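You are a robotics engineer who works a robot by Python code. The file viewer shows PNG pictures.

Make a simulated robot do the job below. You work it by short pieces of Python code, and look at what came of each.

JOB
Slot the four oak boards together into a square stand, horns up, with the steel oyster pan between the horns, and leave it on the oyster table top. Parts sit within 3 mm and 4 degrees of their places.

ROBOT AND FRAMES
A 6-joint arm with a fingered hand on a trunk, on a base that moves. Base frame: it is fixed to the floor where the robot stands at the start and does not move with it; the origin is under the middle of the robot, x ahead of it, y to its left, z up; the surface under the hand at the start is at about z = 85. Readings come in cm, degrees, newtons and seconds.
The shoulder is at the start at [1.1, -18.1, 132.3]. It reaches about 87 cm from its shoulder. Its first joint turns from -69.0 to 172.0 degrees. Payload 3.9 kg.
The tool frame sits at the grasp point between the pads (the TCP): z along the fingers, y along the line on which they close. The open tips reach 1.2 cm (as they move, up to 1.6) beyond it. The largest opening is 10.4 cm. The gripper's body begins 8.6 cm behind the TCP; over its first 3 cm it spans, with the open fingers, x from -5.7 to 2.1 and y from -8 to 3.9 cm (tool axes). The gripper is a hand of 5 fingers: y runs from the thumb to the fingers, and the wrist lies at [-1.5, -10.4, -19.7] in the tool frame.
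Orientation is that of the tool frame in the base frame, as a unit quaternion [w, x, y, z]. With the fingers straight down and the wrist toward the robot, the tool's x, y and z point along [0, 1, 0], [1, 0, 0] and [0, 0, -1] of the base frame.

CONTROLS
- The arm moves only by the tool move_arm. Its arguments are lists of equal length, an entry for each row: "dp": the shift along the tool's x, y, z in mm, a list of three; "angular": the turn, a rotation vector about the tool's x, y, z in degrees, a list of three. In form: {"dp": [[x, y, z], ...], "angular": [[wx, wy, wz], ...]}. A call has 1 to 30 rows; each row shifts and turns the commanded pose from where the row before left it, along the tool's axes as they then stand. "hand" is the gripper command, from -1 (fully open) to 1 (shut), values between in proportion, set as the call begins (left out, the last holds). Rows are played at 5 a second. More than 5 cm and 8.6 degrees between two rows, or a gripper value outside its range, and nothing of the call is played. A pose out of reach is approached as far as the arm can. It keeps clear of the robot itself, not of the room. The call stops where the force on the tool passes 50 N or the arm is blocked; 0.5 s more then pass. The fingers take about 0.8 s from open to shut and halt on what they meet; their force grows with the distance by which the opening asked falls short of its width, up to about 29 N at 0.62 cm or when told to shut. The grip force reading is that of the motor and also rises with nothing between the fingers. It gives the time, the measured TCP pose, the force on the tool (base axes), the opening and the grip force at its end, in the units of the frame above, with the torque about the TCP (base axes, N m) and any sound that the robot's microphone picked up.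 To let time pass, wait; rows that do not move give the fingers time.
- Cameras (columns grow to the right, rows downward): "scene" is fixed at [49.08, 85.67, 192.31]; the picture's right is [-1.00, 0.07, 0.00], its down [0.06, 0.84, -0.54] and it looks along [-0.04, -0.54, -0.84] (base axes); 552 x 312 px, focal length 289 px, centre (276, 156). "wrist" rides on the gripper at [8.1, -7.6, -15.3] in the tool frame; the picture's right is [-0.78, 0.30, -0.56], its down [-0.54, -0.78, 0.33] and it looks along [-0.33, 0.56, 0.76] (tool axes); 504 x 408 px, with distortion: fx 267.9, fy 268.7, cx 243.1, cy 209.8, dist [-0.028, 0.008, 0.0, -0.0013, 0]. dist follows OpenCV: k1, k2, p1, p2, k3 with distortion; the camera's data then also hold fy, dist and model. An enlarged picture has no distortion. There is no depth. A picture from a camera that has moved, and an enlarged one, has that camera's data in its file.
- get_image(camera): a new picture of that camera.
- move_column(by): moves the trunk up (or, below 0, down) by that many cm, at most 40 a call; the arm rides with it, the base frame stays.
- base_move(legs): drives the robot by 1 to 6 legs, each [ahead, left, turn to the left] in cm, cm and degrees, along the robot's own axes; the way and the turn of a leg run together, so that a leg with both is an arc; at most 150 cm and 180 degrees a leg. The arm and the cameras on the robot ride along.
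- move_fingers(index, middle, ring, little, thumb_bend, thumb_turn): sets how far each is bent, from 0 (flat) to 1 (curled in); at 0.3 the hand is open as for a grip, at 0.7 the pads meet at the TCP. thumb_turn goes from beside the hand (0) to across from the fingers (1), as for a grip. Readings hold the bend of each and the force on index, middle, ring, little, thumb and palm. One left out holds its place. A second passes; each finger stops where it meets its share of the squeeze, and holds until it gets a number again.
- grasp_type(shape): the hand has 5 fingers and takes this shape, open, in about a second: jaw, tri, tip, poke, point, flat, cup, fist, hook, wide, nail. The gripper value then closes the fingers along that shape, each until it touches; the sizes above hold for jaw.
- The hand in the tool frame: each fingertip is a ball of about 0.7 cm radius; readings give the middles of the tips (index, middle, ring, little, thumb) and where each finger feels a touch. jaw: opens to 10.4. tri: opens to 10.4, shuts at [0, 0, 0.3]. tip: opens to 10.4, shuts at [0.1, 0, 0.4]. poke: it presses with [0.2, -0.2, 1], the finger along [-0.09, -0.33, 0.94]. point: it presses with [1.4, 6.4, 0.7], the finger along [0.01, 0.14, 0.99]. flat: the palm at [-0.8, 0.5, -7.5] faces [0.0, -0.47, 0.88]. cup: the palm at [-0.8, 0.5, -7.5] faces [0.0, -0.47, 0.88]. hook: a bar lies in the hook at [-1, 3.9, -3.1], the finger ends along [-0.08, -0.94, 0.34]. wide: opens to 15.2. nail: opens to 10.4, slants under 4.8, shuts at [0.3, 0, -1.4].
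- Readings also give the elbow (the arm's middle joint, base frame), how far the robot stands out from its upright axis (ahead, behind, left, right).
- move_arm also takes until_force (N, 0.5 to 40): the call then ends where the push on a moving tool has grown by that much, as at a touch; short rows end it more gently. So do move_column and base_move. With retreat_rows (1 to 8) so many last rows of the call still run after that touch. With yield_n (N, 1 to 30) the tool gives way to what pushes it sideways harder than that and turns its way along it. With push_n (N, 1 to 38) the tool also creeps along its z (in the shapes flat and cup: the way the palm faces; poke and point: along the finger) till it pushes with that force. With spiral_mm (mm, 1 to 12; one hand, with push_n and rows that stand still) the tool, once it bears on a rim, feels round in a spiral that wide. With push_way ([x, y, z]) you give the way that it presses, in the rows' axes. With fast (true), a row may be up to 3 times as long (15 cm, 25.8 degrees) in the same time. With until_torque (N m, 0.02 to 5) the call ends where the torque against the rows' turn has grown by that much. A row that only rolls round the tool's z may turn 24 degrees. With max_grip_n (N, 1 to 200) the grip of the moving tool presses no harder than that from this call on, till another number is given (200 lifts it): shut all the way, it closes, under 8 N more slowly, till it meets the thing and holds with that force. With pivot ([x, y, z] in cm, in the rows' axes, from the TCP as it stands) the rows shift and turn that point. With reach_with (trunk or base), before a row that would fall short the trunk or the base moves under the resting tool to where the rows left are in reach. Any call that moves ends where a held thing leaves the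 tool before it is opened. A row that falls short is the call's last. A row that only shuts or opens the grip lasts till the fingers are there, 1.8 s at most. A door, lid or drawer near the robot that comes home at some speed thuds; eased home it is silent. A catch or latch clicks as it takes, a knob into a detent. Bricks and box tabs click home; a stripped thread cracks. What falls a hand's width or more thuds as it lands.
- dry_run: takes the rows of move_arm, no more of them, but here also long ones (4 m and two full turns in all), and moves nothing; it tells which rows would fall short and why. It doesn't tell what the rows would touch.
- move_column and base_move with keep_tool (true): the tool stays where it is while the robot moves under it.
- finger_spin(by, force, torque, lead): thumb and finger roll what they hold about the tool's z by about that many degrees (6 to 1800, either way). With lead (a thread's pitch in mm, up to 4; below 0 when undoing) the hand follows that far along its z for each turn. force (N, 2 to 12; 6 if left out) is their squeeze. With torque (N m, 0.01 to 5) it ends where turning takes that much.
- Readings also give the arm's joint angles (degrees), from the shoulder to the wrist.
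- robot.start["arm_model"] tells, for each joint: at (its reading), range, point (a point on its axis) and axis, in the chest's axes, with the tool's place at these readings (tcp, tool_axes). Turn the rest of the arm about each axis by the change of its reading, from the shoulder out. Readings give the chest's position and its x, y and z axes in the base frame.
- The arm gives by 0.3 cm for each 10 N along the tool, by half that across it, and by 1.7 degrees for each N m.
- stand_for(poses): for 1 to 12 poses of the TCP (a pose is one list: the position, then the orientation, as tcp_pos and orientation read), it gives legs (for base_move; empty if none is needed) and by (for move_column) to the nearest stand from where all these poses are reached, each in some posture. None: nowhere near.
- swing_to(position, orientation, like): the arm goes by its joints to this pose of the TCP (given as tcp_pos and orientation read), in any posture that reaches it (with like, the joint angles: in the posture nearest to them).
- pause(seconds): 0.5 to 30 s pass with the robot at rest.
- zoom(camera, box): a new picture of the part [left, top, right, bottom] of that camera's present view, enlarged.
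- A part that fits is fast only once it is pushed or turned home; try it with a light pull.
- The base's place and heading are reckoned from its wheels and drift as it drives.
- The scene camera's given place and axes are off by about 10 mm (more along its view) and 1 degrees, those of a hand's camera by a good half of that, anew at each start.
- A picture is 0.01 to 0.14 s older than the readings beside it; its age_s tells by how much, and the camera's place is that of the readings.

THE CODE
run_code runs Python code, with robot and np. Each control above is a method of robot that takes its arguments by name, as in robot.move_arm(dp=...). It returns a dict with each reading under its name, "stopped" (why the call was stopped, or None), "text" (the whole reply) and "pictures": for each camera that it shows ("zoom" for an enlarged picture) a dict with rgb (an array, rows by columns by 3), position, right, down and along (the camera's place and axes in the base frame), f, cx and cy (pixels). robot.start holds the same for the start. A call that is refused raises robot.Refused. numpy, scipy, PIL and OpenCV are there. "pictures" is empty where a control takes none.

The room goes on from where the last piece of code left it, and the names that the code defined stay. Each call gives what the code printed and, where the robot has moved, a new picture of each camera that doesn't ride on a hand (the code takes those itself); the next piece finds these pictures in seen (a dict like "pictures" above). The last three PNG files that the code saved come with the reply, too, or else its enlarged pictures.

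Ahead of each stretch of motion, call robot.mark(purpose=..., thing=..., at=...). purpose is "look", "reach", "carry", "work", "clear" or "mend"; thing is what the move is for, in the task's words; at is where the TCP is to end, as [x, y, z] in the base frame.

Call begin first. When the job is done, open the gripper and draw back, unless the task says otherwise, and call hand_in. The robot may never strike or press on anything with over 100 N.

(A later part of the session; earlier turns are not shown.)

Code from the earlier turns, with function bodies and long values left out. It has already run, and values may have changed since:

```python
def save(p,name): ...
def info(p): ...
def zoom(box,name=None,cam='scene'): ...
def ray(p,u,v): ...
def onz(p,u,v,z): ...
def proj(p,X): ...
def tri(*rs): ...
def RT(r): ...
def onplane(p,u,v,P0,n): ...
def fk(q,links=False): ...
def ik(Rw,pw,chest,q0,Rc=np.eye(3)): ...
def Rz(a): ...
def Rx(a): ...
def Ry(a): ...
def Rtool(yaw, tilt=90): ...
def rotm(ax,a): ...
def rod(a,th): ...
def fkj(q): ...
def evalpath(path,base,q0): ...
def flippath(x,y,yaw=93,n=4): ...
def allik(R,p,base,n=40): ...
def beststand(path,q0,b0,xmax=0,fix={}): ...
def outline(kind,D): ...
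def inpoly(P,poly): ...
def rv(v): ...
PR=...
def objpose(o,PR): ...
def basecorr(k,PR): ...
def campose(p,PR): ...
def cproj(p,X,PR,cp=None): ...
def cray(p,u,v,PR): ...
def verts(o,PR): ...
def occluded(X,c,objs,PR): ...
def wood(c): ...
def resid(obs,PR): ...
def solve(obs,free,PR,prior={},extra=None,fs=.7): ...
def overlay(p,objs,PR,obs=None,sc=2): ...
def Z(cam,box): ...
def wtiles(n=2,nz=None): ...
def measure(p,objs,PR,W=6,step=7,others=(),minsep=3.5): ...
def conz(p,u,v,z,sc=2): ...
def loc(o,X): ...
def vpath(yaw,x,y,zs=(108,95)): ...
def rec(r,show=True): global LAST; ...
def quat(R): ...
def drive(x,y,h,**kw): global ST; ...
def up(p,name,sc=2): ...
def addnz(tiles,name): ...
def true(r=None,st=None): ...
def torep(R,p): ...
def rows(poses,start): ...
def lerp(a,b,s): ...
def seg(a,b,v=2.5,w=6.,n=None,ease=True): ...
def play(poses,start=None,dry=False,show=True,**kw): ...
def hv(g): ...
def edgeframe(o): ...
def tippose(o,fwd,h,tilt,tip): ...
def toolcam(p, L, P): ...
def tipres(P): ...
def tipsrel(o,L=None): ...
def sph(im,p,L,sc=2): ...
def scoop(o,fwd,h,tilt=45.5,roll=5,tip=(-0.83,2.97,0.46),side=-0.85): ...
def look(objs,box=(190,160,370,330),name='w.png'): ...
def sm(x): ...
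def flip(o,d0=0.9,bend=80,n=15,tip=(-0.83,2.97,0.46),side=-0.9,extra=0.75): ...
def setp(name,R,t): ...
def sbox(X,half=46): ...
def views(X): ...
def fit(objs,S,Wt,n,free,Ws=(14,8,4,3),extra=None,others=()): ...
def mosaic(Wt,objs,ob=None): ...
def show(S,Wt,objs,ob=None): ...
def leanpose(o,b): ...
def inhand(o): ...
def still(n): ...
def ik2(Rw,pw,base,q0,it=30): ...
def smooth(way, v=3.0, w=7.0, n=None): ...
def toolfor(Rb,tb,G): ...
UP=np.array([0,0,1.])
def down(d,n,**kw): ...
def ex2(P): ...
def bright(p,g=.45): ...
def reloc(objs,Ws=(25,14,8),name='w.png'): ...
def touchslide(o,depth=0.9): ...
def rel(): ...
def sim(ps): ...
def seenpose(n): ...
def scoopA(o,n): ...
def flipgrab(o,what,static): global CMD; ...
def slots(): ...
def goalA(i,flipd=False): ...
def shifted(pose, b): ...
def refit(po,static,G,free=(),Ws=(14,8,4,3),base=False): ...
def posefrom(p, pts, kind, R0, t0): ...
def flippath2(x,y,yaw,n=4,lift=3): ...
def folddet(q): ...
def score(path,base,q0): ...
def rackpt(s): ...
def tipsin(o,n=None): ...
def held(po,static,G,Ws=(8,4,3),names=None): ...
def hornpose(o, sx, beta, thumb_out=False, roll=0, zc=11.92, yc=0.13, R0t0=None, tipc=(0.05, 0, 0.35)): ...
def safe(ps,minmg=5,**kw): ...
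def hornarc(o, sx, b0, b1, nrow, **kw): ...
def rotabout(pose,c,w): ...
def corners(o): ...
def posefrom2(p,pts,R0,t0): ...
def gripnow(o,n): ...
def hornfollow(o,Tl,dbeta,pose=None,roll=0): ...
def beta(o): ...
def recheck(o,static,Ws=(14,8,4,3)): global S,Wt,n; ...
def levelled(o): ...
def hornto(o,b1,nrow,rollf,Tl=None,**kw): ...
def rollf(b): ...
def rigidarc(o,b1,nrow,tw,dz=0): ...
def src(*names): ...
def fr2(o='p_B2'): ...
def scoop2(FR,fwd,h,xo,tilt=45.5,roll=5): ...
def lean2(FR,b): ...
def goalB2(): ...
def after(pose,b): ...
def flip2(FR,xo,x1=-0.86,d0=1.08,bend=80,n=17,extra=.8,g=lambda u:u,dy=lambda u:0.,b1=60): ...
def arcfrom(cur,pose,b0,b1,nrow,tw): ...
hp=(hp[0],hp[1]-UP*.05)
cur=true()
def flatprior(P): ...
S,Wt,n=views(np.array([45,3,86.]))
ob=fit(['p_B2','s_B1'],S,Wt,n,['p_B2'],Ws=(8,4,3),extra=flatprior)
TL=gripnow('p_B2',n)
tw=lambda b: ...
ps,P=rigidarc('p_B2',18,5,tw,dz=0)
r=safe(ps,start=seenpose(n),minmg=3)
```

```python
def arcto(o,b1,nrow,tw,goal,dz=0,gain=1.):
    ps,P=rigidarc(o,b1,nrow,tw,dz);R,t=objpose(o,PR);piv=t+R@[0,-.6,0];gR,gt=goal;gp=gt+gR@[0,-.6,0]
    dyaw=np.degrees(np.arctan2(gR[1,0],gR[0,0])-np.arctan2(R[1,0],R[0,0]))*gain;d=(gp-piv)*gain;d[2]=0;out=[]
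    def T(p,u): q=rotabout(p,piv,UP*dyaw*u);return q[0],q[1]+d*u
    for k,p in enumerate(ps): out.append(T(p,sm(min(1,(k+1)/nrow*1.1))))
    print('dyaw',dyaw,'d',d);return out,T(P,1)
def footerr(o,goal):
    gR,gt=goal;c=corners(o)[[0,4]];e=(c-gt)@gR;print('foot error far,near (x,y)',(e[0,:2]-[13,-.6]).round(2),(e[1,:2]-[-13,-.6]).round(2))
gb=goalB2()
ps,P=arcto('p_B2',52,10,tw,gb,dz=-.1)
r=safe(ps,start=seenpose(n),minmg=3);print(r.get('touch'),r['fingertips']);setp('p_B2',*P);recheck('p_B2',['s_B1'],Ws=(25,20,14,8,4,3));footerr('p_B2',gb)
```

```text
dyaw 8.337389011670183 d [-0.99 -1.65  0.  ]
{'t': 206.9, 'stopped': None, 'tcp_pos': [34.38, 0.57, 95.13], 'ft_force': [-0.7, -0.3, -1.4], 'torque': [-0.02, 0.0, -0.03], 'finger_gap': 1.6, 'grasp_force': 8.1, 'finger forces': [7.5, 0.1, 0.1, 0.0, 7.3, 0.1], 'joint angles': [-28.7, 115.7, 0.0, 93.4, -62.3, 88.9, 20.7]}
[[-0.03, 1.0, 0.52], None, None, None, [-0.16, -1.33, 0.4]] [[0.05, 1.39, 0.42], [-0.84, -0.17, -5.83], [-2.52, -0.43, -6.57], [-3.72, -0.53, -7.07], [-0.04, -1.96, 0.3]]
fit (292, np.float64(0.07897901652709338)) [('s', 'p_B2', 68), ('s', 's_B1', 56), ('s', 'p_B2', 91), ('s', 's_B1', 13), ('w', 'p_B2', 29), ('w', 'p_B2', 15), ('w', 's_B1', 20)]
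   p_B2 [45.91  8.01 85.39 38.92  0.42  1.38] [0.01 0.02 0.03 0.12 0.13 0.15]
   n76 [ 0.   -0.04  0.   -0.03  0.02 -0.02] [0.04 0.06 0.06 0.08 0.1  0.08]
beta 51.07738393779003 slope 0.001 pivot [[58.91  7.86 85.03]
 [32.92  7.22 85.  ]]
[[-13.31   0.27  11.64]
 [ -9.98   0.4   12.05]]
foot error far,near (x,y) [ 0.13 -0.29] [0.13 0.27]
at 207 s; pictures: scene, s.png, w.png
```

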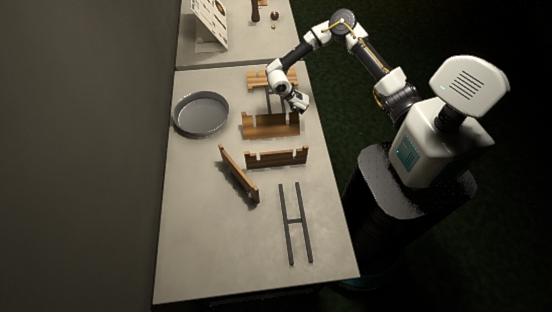

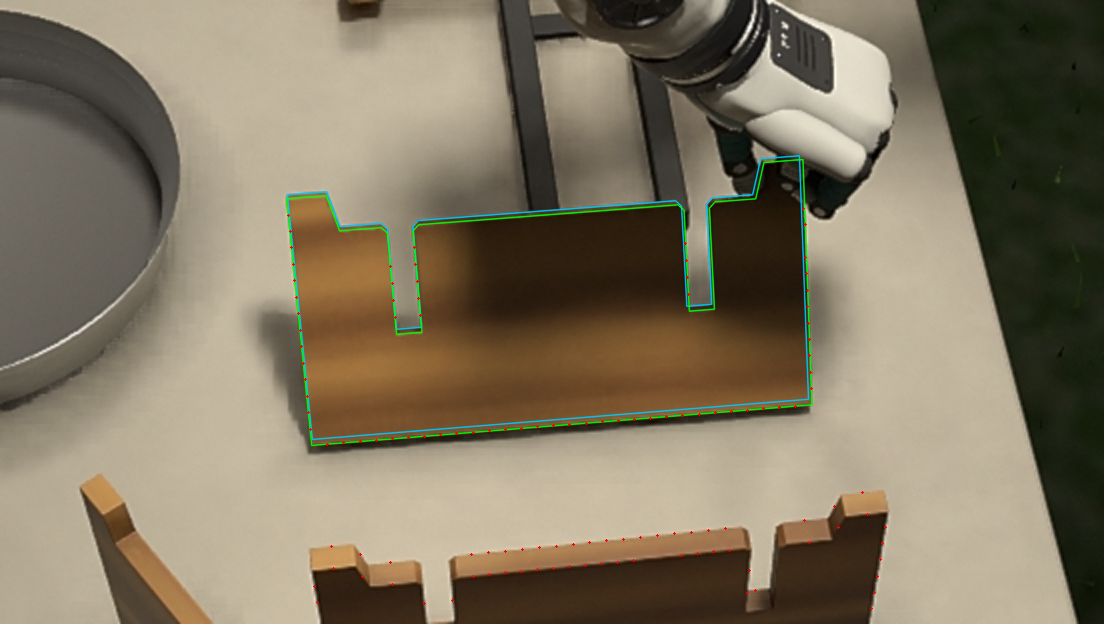

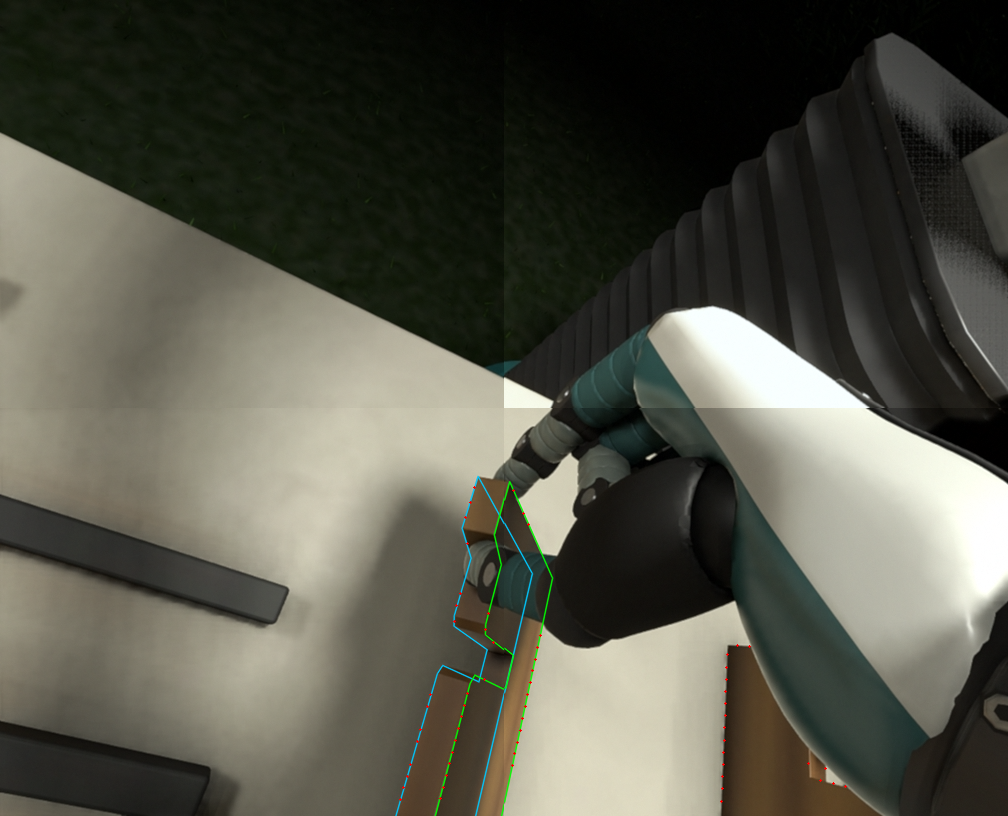

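```python
for e in (42,30,20,10):
    tw2=lambda b: np.interp(b,[52,90],[0,e*38/48]);ps,P=arcto('p_B2',90,8,tw2,gb,dz=-.15);mg,qs=sim(ps+[(ps[-1][0],ps[-1][1]+UP*5)]);print(e,round(mg,1),qs[-2].round(),ps[-1][0][:,2].round(2))
```

```text
dyaw 1.2351047314540946 d [-0.13  0.01  0.  ]
42 12.9 [-33. 134.   0. 102. -51.  79.  29.] [ 0.09 -0.23 -0.97]
dyaw 1.2351047314540946 d [-0.13  0.01  0.  ]
30 5.5 [-37. 141.   0. 103. -51.  77.  36.] [ 0.09 -0.39 -0.92]
dyaw 1.2351047314540946 d [-0.13  0.01  0.  ]
20 -0.8 [-40. 148.   0. 103. -51.  77.  42.] [ 0.1  -0.51 -0.85]
dyaw 1.2351047314540946 d [-0.13  0.01  0.  ]
10 -6.6 [-44. 154.   0. 103. -51.  77.  47.] [ 0.1  -0.62 -0.77]
at 207 s; pictures: none, as the robot has not moved
```

```python
tw2=lambda b: np.interp(b,[52,90],[0,29])
ps,P=arcto('p_B2',76,6,tw2,gb,dz=0)
ps=[(R,t-UP*min(.18,.09*(k+1))) for k,(R,t) in enumerate(ps)]
r=safe(ps,start=seenpose(n),minmg=3);print(r.get('touch'),r['fingertips']);setp('p_B2',*P);recheck('p_B2',['s_B1'],Ws=(25,20,14,8,4,3));footerr('p_B2',gb)
```

```text
dyaw 1.2351047314540946 d [-0.13  0.01  0.  ]
{'t': 208.6, 'stopped': None, 'tcp_pos': [34.04, 4.92, 96.75], 'ft_force': [1.0, -0.2, 0.7], 'torque': [-0.01, 0.0, -0.04], 'finger_gap': 1.6, 'grasp_force': 8.0, 'finger forces': [7.0, 0.0, 0.0, 0.0, 7.3, 0.0], 'joint angles': [-31.8, 128.3, 0.0, 100.6, -56.6, 82.5, 29.3]}
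[[0.0, 1.04, 0.48], None, None, None, [-0.07, -1.36, 0.41]] [[0.05, 1.39, 0.42], [-0.84, -0.17, -5.83], [-2.52, -0.43, -6.57], [-3.72, -0.53, -7.07], [-0.04, -1.96, 0.3]]
fit (404, np.float64(0.12487228165178826)) [('s', 'p_B2', 95), ('s', 's_B1', 62), ('s', 'p_B2', 140), ('s', 's_B1', 47), ('w', 'p_B2', 31), ('w', 'p_B2', 1), ('w', 's_B1', 28)]
   p_B2 [45.92  8.58 85.18 19.26 -0.09 -0.41] [0.02 0.03 0.04 0.14 0.14 0.14]
   n77 [ 0.07 -0.03  0.04  0.   -0.04 -0.02] [0.05 0.06 0.06 0.08 0.1  0.09]
beta 70.73765500305959 slope 0.0 pivot [[58.92  7.92 84.99]
 [32.92  8.11 84.98]]
[[-13.36   0.05  11.72]
 [-10.03   0.25  12.11]]
foot error far,near (x,y) [ 0.13 -0.23] [0.17 1.16]
at 209 s; pictures: scene, s.png, w.png
```

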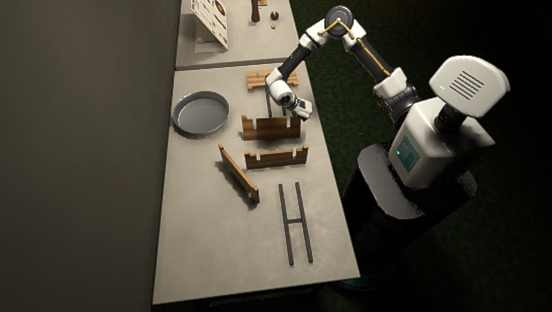

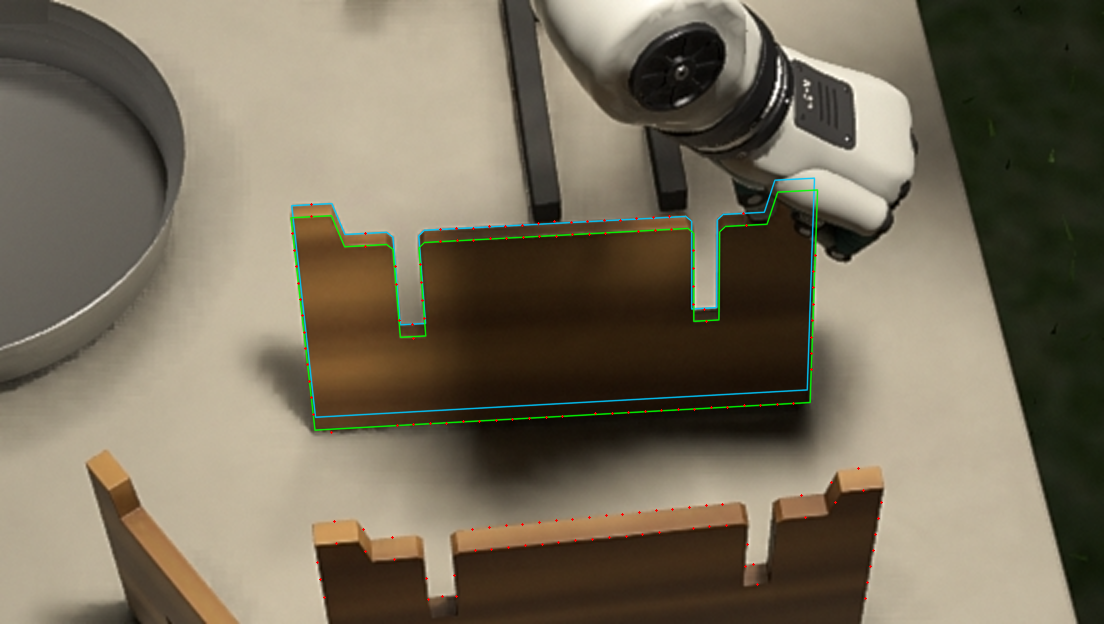

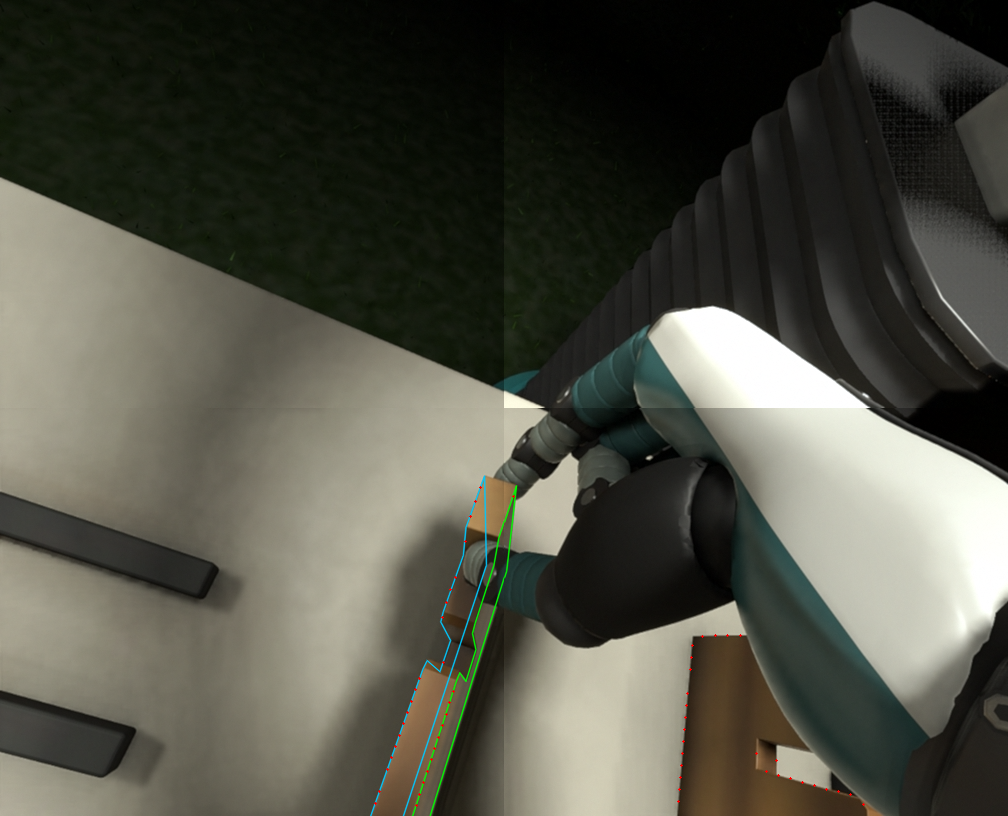

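```python
ps,P=arcto('p_B2',82,5,lambda b:0.,gb,dz=0.05,gain=1.1)
mg,qs=sim(ps);print(mg,qs[-1])
r=safe(ps,start=seenpose(n),minmg=3);print(r.get('touch'),r['fingertips']);setp('p_B2',*P);recheck('p_B2',['s_B1'],Ws=(25,20,14,8,4,3));footerr('p_B2',gb)
```

```text
dyaw 3.3761791313501295 d [-0.14 -0.52  0.  ]
6.319834788768119 [-36.09 140.33   0.   103.51 -56.26  78.98  35.78]
{'t': 210.0, 'stopped': None, 'tcp_pos': [33.97, 6.2, 97.3], 'ft_force': [0.5, 0.3, -0.8], 'torque': [-0.01, 0.01, 0.0], 'finger_gap': 1.6, 'grasp_force': 8.4, 'finger forces': [7.0, 0.0, 0.1, 0.0, 7.3, 0.0], 'joint angles': [-36.7, 140.4, 0.0, 104.0, -56.5, 78.6, 36.4]}
[[-0.04, 1.01, 0.53], None, None, None, [-0.09, -1.24, 0.34]] [[0.05, 1.39, 0.42], [-0.84, -0.17, -5.83], [-2.52, -0.43, -6.57], [-3.72, -0.53, -7.07], [-0.04, -1.96, 0.3]]
fit (357, np.float64(0.11538400771995416)) [('s', 'p_B2', 88), ('s', 's_B1', 61), ('s', 'p_B2', 128), ('s', 's_B1', 42), ('w', 'p_B2', 20), ('w', 'p_B2', 1), ('w', 's_B1', 17)]
   p_B2 [45.78  7.83 85.01  6.7   0.12  3.44] [0.02 0.04 0.05 0.1  0.15 0.13]
   n78 [-0.06  0.05  0.03  0.03  0.06  0.02] [0.05 0.06 0.07 0.09 0.1  0.1 ]
beta 83.29921074861093 slope 0.001 pivot [[58.79  8.02 84.96]
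 [32.84  6.46 84.92]]
[[-13.53   0.4   11.89]
 [-10.2    0.58  12.27]]
foot error far,near (x,y) [ 0.01 -0.13] [ 0.01 -0.49]
at 210 s; pictures: scene, s.png, w.png
```

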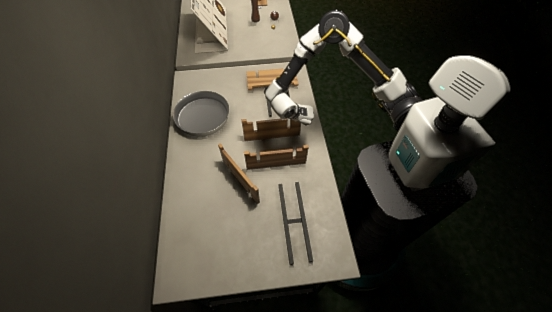

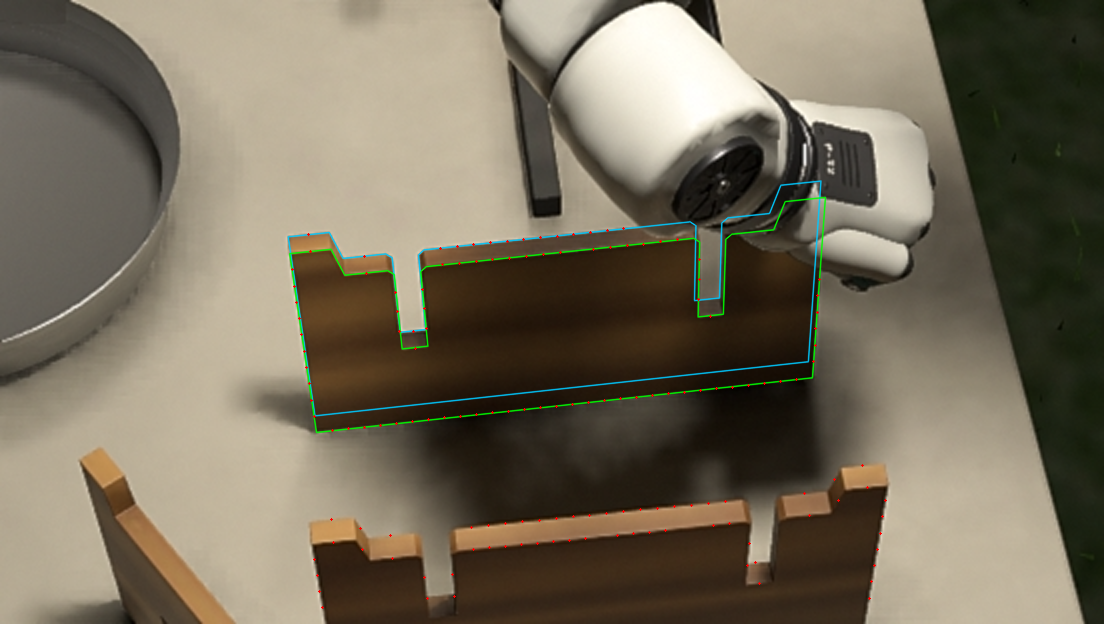

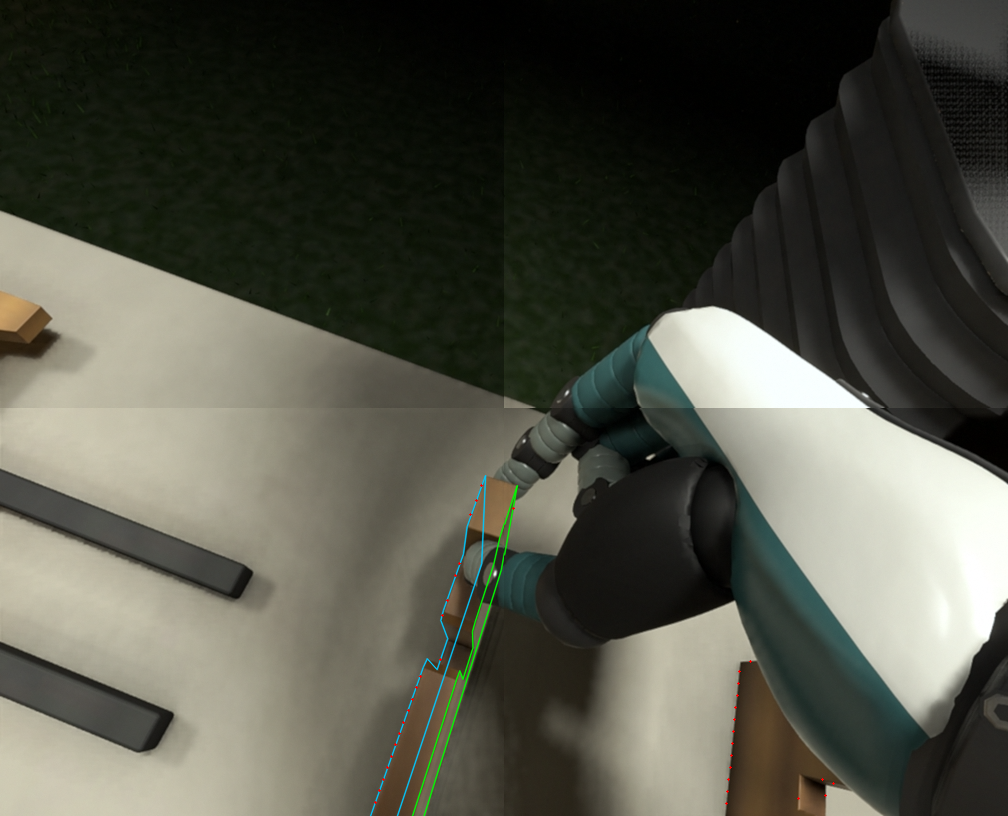

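```python
ps,P=arcto('p_B2',90,5,lambda b:1.0*b,gb,dz=0,gain=1.)
ps=[(R,t-UP*z) for z,(R,t) in zip((0,.02,.06,.14,.22),ps)]
mg,qs=sim(ps);print(mg,qs[-1])
r=safe(ps,start=seenpose(n),minmg=2);print(r.get('touch'),r['fingertips']);setp('p_B2',*P);recheck('p_B2',['s_B1'],Ws=(14,8,4,3));footerr('p_B2',gb)
```

```text
dyaw -0.7829328413166333 d [-0.03  0.31  0.  ]
2.487099880597453 [-37.44 144.48   0.   104.56 -52.09  76.55  36.83]
{'t': 211.4, 'stopped': None, 'tcp_pos': [33.91, 7.96, 97.14], 'ft_force': [0.5, -0.5, 3.1], 'torque': [-0.05, 0.0, 0.01], 'finger_gap': 1.67, 'grasp_force': 8.0, 'finger forces': [8.3, 0.0, 0.0, 0.0, 8.9, 0.1], 'joint angles': [-38.0, 144.3, 0.0, 104.6, -52.6, 76.4, 37.1]}
[[-0.01, 1.06, 0.48], None, None, None, [0.02, -1.3, 0.36]] [[0.05, 1.39, 0.42], [-0.84, -0.17, -5.83], [-2.52, -0.43, -6.57], [-3.72, -0.53, -7.07], [-0.03, -1.79, 0.36]]
fit (397, np.float64(0.12596748010466285)) [('s', 'p_B2', 83), ('s', 's_B1', 62), ('s', 'p_B2', 116), ('s', 's_B1', 71), ('w', 'p_B2', 38), ('w', 'p_B2', 1), ('w', 's_B1', 26)]
   p_B2 [45.77  8.11 84.98 -0.34 -0.07  2.43] [0.02 0.03 0.05 0.08 0.15 0.12]
   n79 [ 0.05  0.05  0.1  -0.01 -0.03 -0.03] [0.04 0.05 0.06 0.08 0.1  0.1 ]
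beta 90.3414175310301 slope 0.001 pivot [[58.78  8.06 84.99]
 [32.81  6.96 84.97]]
[[-13.37   0.19  11.78]
 [-10.2    0.31  12.11]]
foot error far,near (x,y) [ 0.01 -0.09] [0.01 0.02]
at 211 s; pictures: scene, s.png, w.png
```

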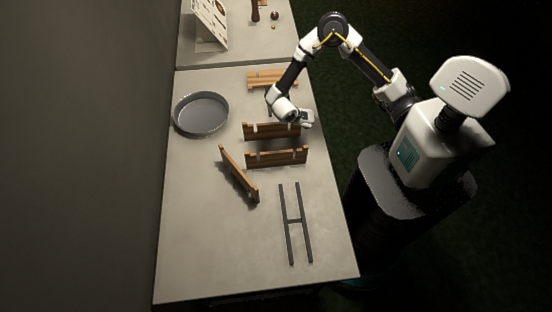

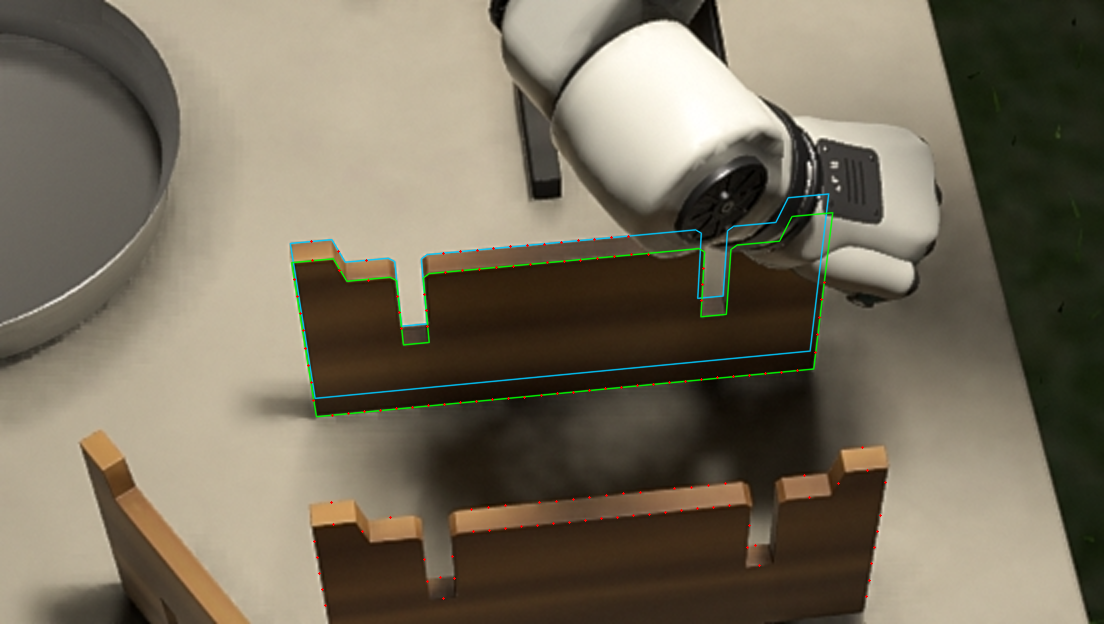

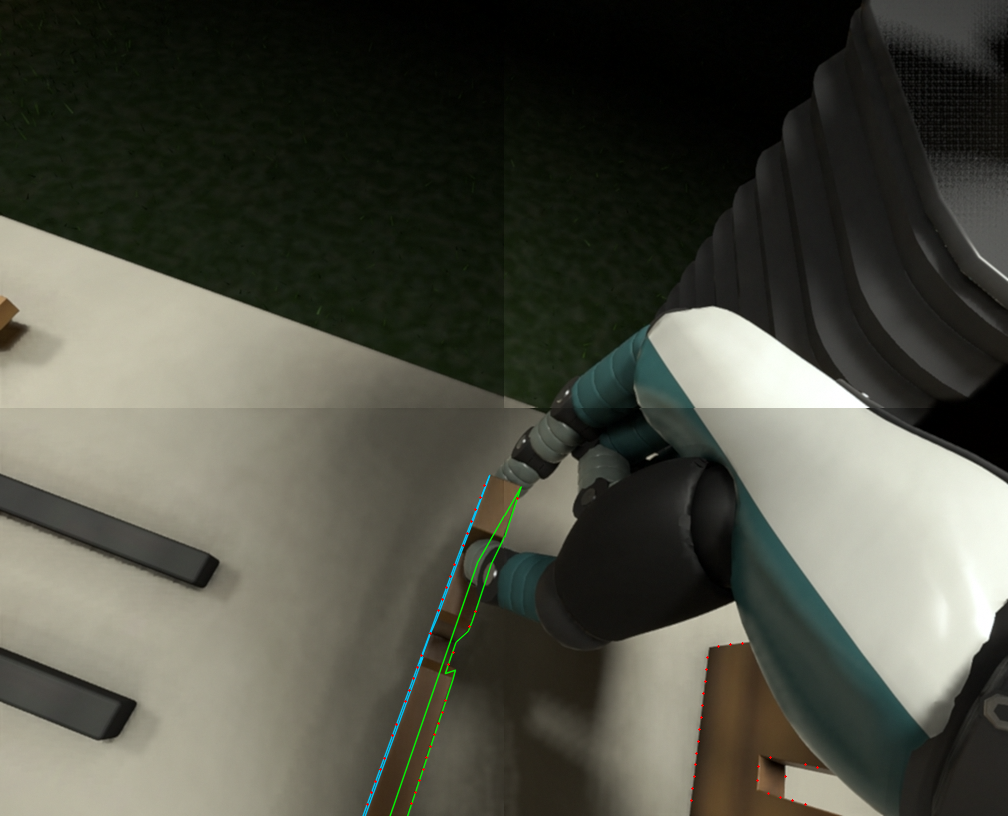

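```python
R,t=true()
ps=[(R,t+UP*.08)]*3+[(R,t+UP*d) for d in (0.5,1.5,3.0,4.6,5.8)]
robot.mark(purpose='clear',thing='let go of the standing oak board',at=ps[-1][1].round(1).tolist())
print(sim(ps)[0],play(ps,dry=True)[:30])
r=play(ps[:3],hand=0.15);print(r.get('touch'))
assert r['finger_gap']>3.5 and max(r['finger forces'])<.5
r=safe(ps[3:],minmg=0.5)
PR['s_B2']=np.array([45.77,8.11,2.45])
C=np.array([45.4,15.6,85.])
S,Wt,n=views(np.array([45,8,91.]));S=[Z('scene',sbox(np.array([49,17,91.]),75))]+S+[Z('scene',sbox(np.array([52,26,91.]),56))]
ob=fit(['s_B1','s_B2','s_A1'],S,Wt,n,['s_B1','s_B2','s_A1']);show(S,Wt,['s_B1','s_B2','s_A1'],ob);print(slots());rel()
```

```text
2.402774600145146 every row is in reach
fingerti
{'t': 213.3, 'stopped': None, 'tcp_pos': [33.88, 8.04, 97.1], 'ft_force': [0.0, 0.8, 0.6], 'torque': [0.02, -0.01, -0.04], 'finger_gap': 4.46, 'grasp_force': 0.1, 'finger forces': [0.0, 0.0, 0.0, 0.0, 0.0, 0.0], 'joint angles': [-38.2, 144.3, 0.0, 104.4, -52.3, 76.4, 37.3]}
None
{'t': 214.9, 'stopped': None, 'tcp_pos': [34.02, 8.09, 102.78], 'ft_force': [0.1, -0.2, -0.4], 'torque': [-0.03, 0.0, 0.03], 'finger_gap': 4.46, 'grasp_force': 0.2, 'finger forces': [0.1, 0.0, 0.0, 0.1, 0.0, 0.1], 'joint angles': [-29.2, 143.9, 0.0, 105.3, -51.5, 84.6, 35.2]}
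fit (728, np.float64(0.15524893298524756)) [('s', 's_B1', 82), ('s', 's_B2', 77), ('s', 's_A1', 58), ('s', 's_B1', 58), ('s', 's_B2', 136), ('s', 's_B1', 114), ('s', 's_B2', 36), ('s', 's_A1', 100), ('w', 's_B2', 33), ('w', 's_B1', 34)]
   s_B2 [45.76  8.16  2.39] [0.01 0.01 0.06]
   s_B1 [45.07 23.13  2.59] [0.01 0.01 0.06]
   s_A1 [ 60.7   29.41 -56.05] [0.03 0.04 0.06]
   n80 [-0.02  0.04  0.05 -0.04  0.04  0.03] [0.05 0.04 0.05 0.08 0.1  0.09]
{'s_B2': [array([38.26,  7.85, 85.03]), array([53.26,  8.47, 85.03])], 's_B1': [array([37.57, 22.79, 85.03]), array([52.57, 23.47, 85.03])]}
B1 rel B2 [-0.06 14.98  0.  ] 0.2016442599505388
at 215 s; pictures: scene, s.png, w.png
```

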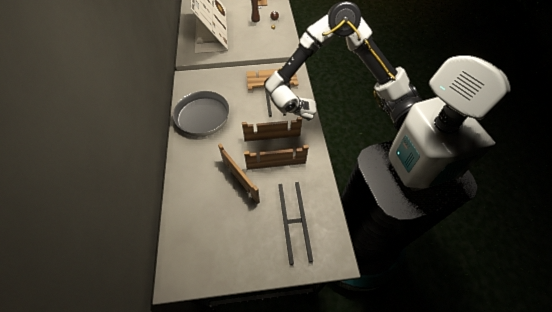

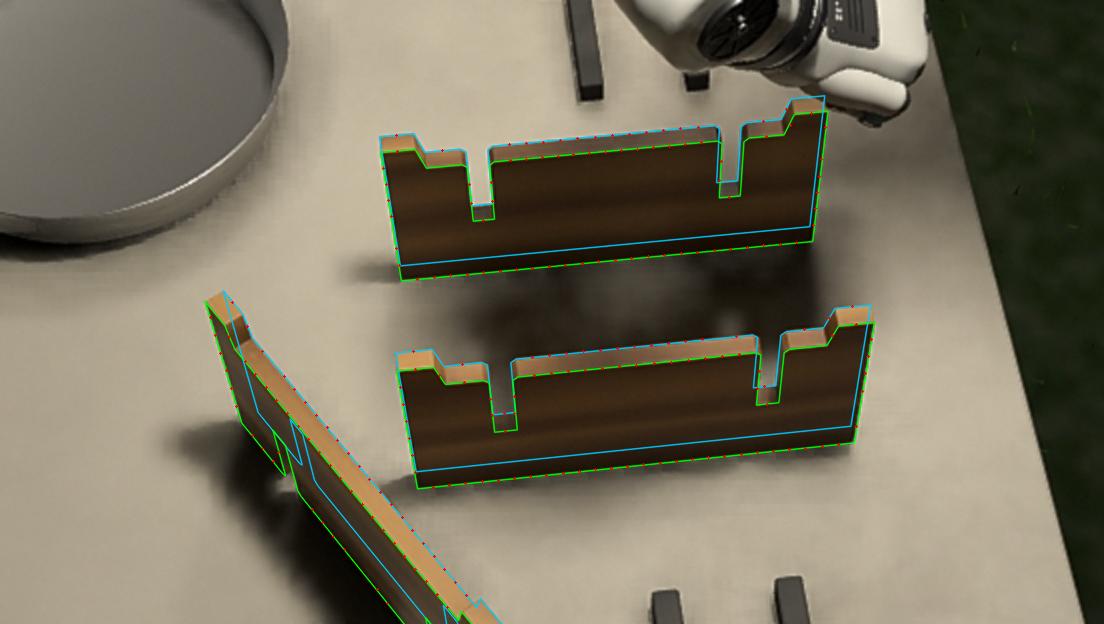

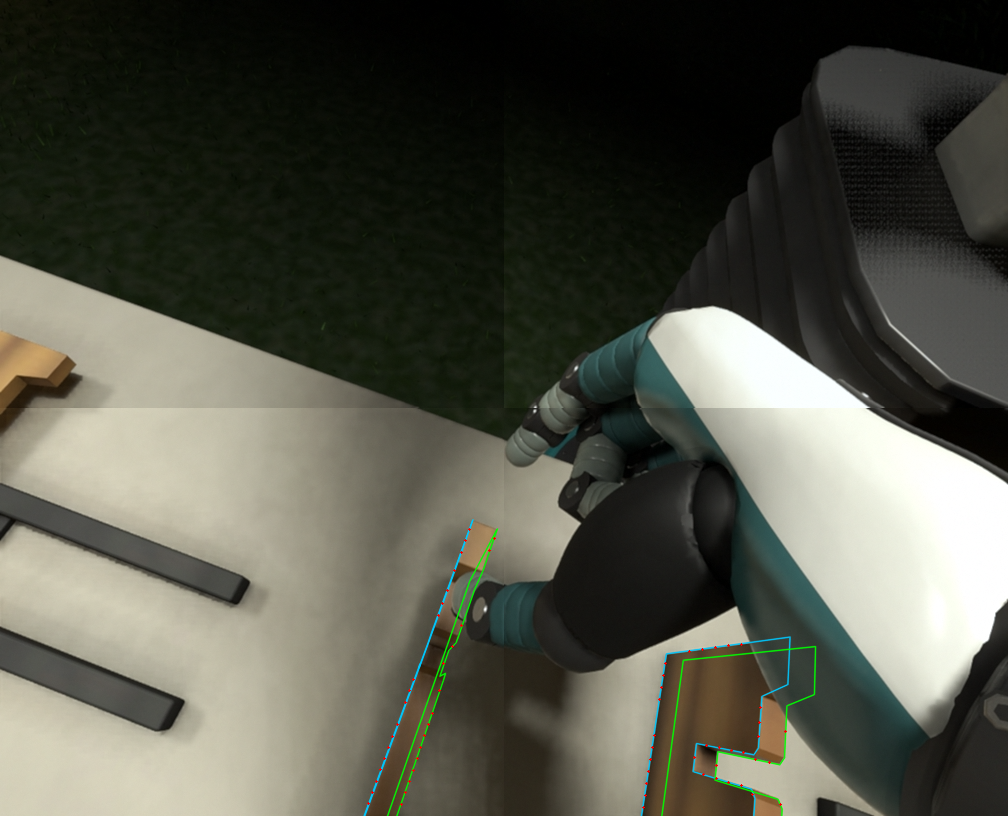

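```python
RA,tA=objpose('s_A1',PR);gR,gt=goalA(1);print(gt,np.degrees(np.arctan2(gR[1,0],gR[0,0])))
ZG=8.6
gr=(Rtool(PR['s_A1'][2]+90),tA+UP*ZG);ins=(Rtool(np.degrees(np.arctan2(gR[1,0],gR[0,0]))+90),gt+UP*ZG)
U=lambda p,z:(p[0],p[1]+UP*z)
pa=[U(gr,9),gr,U(gr,8),U(gr,15),U(lerp(gr,ins,.5),15),U(ins,15),U(ins,8),ins]
rp=[torep(*p) for p in pa];res=[]
for bx in(-4.8,-8):
  for by in (58,63,68,73,78):
    for h in (0,5,10,15,20):
        mg,qs=score(rp,(bx,by,h,-12),[-30,110,0,70,-10,60,130]);res.append((round(mg,1),bx,by,h,qs[0].round().tolist(),qs[-1].round().tolist()))
res.sort(reverse=True)
for x in res[:8]: print(x)
```

```text
[52.92 15.97 85.03] -87.36001859064989
(np.float64(9.0), -4.8, 63, 10, [-45.0, 132.0, 0.0, 67.0, 7.0, 38.0, 107.0], [-34.0, 107.0, 0.0, 72.0, -43.0, 24.0, 152.0])
(np.float64(7.6), -8, 63, 15, [-47.0, 128.0, 0.0, 59.0, 6.0, 42.0, 109.0], [-32.0, 103.0, 0.0, 66.0, -45.0, 28.0, 152.0])
(np.float64(6.3), -4.8, 68, 10, [-48.0, 129.0, 0.0, 58.0, 9.0, 45.0, 103.0], [-38.0, 106.0, 0.0, 64.0, -27.0, 27.0, 136.0])
(np.float64(5.6), -4.8, 73, 15, [-47.0, 119.0, 0.0, 49.0, 3.0, 53.0, 102.0], [-29.0, 95.0, 0.0, 51.0, -36.0, 38.0, 132.0])
(np.float64(5.0), -8, 58, 10, [-50.0, 141.0, 0.0, 64.0, 16.0, 37.0, 107.0], [-42.0, 118.0, 0.0, 75.0, -30.0, 17.0, 152.0])
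(np.float64(4.7), -4.8, 63, 5, [-50.0, 141.0, 0.0, 65.0, 18.0, 40.0, 102.0], [-45.0, 119.0, 0.0, 74.0, -16.0, 18.0, 136.0])
(np.float64(2.5), -8, 63, 10, [-53.0, 137.0, 0.0, 56.0, 16.0, 44.0, 105.0], [-45.0, 115.0, 0.0, 68.0, -18.0, 21.0, 137.0])
(np.float64(2.4), -8, 68, 15, [-52.0, 126.0, 0.0, 49.0, 9.0, 50.0, 104.0], [-38.0, 103.0, 0.0, 58.0, -27.0, 31.0, 135.0])
at 215 s; pictures: none, as the robot has not moved
```

```python
b,(mg,qs)=beststand(rp,[-40,125,0,70,5,40,107],(-4.8,64,12,-12),fix={3:-12},xmax=-1);print(b,mg);print(np.array(qs).round(0),[round(folddet(q)) for q in qs])
B=tuple(b[:3]);pre=U(gr,10);sp=shifted(pre,B);print(sp[1])
cur=true()
for dx,dy,dz in((0,0,2),(-3,-3,2),(-5,0,2),(0,-5,2),(3,0,2)):
    m=lerp(cur,sp,.5);tr=smooth([cur,(m[0],m[1]+[dx,dy,dz]),sp],v=3.5,w=7.8);mg,qs=sim(tr);print(dx,dy,dz,len(tr),round(mg,1),[round(folddet(q)) for q in qs],play(tr,dry=True)[:21])
```

```text
[ -4.57  66.17  12.46 -12.  ] 11.215734068631168
[[-43. 125.   0.  63.   1.  42. 108.]
 [-55. 126.   0.  66.  18.  34.  92.]
 [-44. 125.   0.  64.   2.  41. 107.]
 [-37. 127.   0.  59.  -4.  49. 114.]
 [-23. 115.   0.  63. -32.  47. 137.]
 [ -2. 102.   0.  64. -65.  55. 160.]
 [ -5.  95.   0.  65. -70.  49. 160.]
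 [-25.  98.   0.  66. -53.  33. 151.]] [27, 27, 27, 27, 21, 10, 6, 9]
[ 60.99   1.15 103.63]
0 0 2 25 3.5 [22, 23, 25, 26, 27, 29, 30, 31, 31, 31, 31, 31, 30, 30, 29, 28, 28, 28, 27, 27, 27, 27, 27, 27, 27] every row is in reach
-3 -3 2 25 4.3 [22, 22, 23, 24, 25, 25, 26, 27, 27, 27, 27, 27, 27, 27, 26, 26, 26, 26, 26, 26, 26, 26, 26, 27, 27] every row is in reach
-5 0 2 25 3.6 [22, 22, 23, 23, 24, 24, 25, 25, 26, 26, 26, 26, 25, 25, 25, 25, 25, 25, 25, 25, 26, 26, 26, 27, 27] every row is in reach
0 -5 2 25 4.3 [22, 23, 24, 25, 26, 28, 28, 29, 29, 29, 29, 28, 27, 27, 26, 26, 25, 25, 25, 26, 26, 26, 26, 27, 27] every row is in reach
3 0 2 25 3.2 [23, 24, 26, 28, 30, 31, 33, 33, 33, 33, 32, 31, 30, 29, 28, 27, 27, 27, 27, 27, 27, 27, 27, 27, 27] every row is in reach
at 215 s; pictures: scene
```

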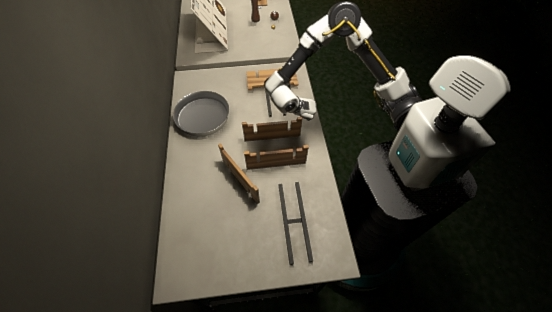

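```python
B=(-4.7,66,12.4);pre=U(gr,10.5);sp=shifted(pre,B)
robot.mark(purpose='reach',thing='standing oak board (slots down)',at=gr[1].round(1).tolist())
r=rec(robot.grasp_type(shape='tri'))
cur=true();m=lerp(cur,sp,.5);tr=smooth([cur,(m[0],m[1]+[-2,-3,2]),sp],v=3.5,w=7.8)
r=safe(tr,minmg=2,hand=hv(3.6));assert not r['stopped']
r=drive(*B);assert not r['stopped']
ob,n=reloc(['s_A1','s_B1','s_B2'],Ws=(25,14,8));print(seenpose(n)[1],tipsin('s_A1',n)[[0,1,4]])
```

```text
{'t': 215.8, 'stopped': None, 'tcp_pos': [34.02, 8.09, 102.77], 'ft_force': [0.9, 0.1, 0.5], 'torque': [0.04, -0.02, 0.0], 'finger_gap': 9.94, 'grasp_force': 0.1, 'finger forces': [0.0, 0.1, 0.1, 0.1, 0.1, 0.1], 'joint angles': [-29.2, 143.9, 0.0, 105.4, -51.5, 84.6, 35.3]}
{'t': 221.3, 'stopped': None, 'tcp_pos': [61.44, 1.22, 104.22], 'ft_force': [-0.6, 0.8, 0.1], 'torque': [-0.03, 0.0, 0.0], 'finger_gap': 3.58, 'grasp_force': 0.1, 'finger forces': [0.1, 0.0, 0.1, 0.0, 0.1, 0.0], 'joint angles': [-40.8, 125.4, 0.0, 63.2, -1.9, 43.3, 110.3]}
{'t': 224.0, 'stopped': None, 'tcp_pos': [60.97, 29.52, 104.3], 'ft_force': [0.7, 0.2, -0.6], 'torque': [0.0, -0.06, -0.04], 'finger_gap': 3.58, 'grasp_force': 0.0, 'finger forces': [0.1, 0.1, 0.0, 0.0, 0.0, 0.1], 'joint angles': [-40.7, 125.2, 0.0, 63.2, -1.8, 43.2, 110.0]}
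base [-5.11, 66.0, 12.6]
fit (145, np.float64(0.12909743146940134)) [('w', 's_A1', 4), ('w', 's_A1', 84), ('w', 's_B1', 49), ('w', 's_A1', 8)]
   b12 [-0.12  0.27 -0.04] [0.1  0.09 0.13]
   n81 [ 0.    0.    0.05 -0.03  0.05  0.  ] [0.08 0.08 0.02 0.07 0.07 0.12]
[ 60.85  29.78 104.34] [[-1.05  2.85 18.9 ]
 [ 0.64  2.81 18.89]
 [-0.18 -2.27 19.  ]]
at 224 s; pictures: scene, w.png
```

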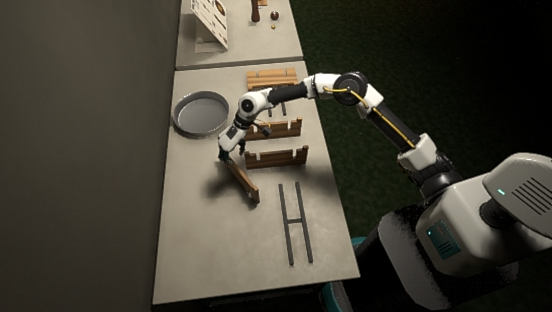

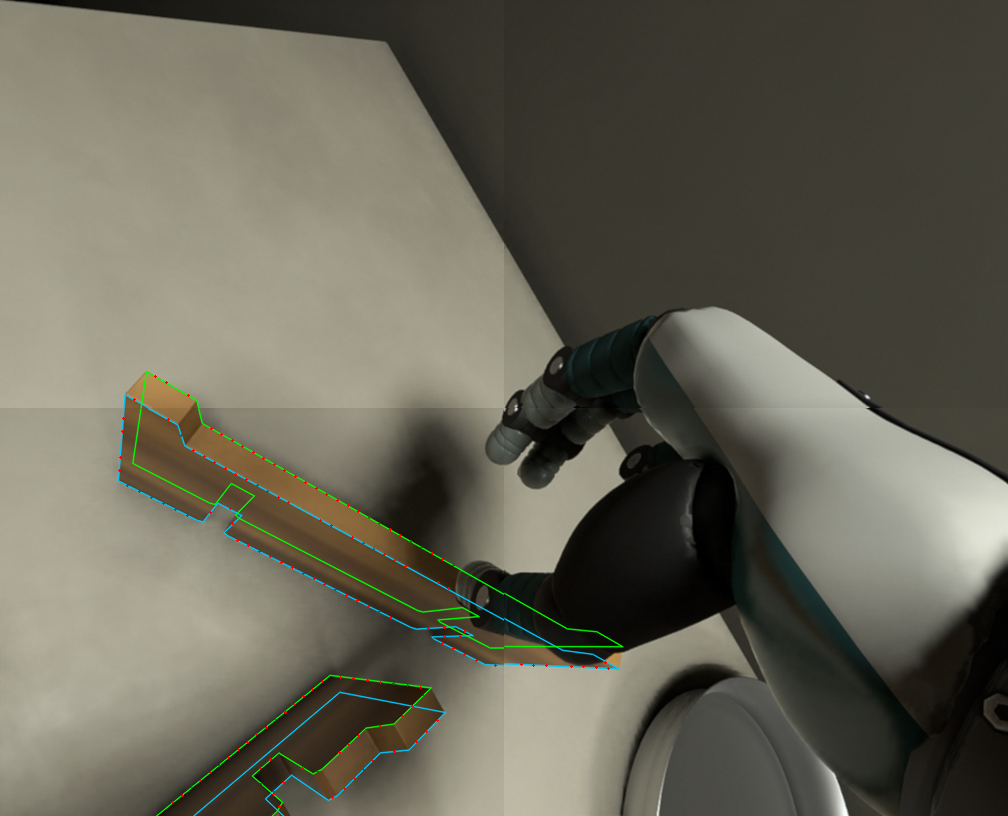

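```python
cur=seenpose(n)
ps=smooth([cur,U(gr,4.5),gr],v=1.8,w=5)
r=safe(ps,start=cur);print(r.get('touch'))
S,Wt,n=views(np.array([60,29,91.]));ob=fit(['s_A1','s_B1'],S,Wt,n,['s_A1'],Ws=(8,4,3));show(S,Wt,['s_A1','s_B1'],ob);print(tipsin('s_A1',n)[[0,1,2,4]],tipsin('s_A1')[[0,1,4]])
```

```text
{'t': 226.9, 'stopped': None, 'tcp_pos': [60.61, 29.06, 93.72], 'ft_force': [-0.6, -1.1, 0.6], 'torque': [0.03, -0.02, -0.01], 'finger_gap': 3.58, 'grasp_force': 0.0, 'finger forces': [0.0, 0.0, 0.0, 0.1, 0.1, 0.0], 'joint angles': [-54.0, 125.1, 0.0, 67.1, 17.4, 32.8, 91.9]}
None
fit (332, np.float64(0.19573232041298638)) [('s', 's_A1', 69), ('s', 's_B1', 71), ('w', 's_A1', 66), ('w', 's_A1', 44), ('w', 's_B1', 28), ('w', 's_A1', 28), ('w', 's_B1', 26)]
   s_A1 [ 60.7   29.43 -56.01] [0.01 0.02 0.05]
   n82 [-0.08 -0.06  0.04 -0.09  0.08 -0.02] [0.02 0.02 0.02 0.05 0.05 0.06]
[[-0.81  2.18  8.31]
 [ 0.88  2.12  8.29]
 [ 2.43 -1.09 14.36]
 [-0.   -2.95  8.42]] [[-0.83  2.31  8.28]
 [ 0.86  2.24  8.27]
 [-0.02 -2.83  8.39]]
at 227 s; pictures: scene, s.png, w.png
```

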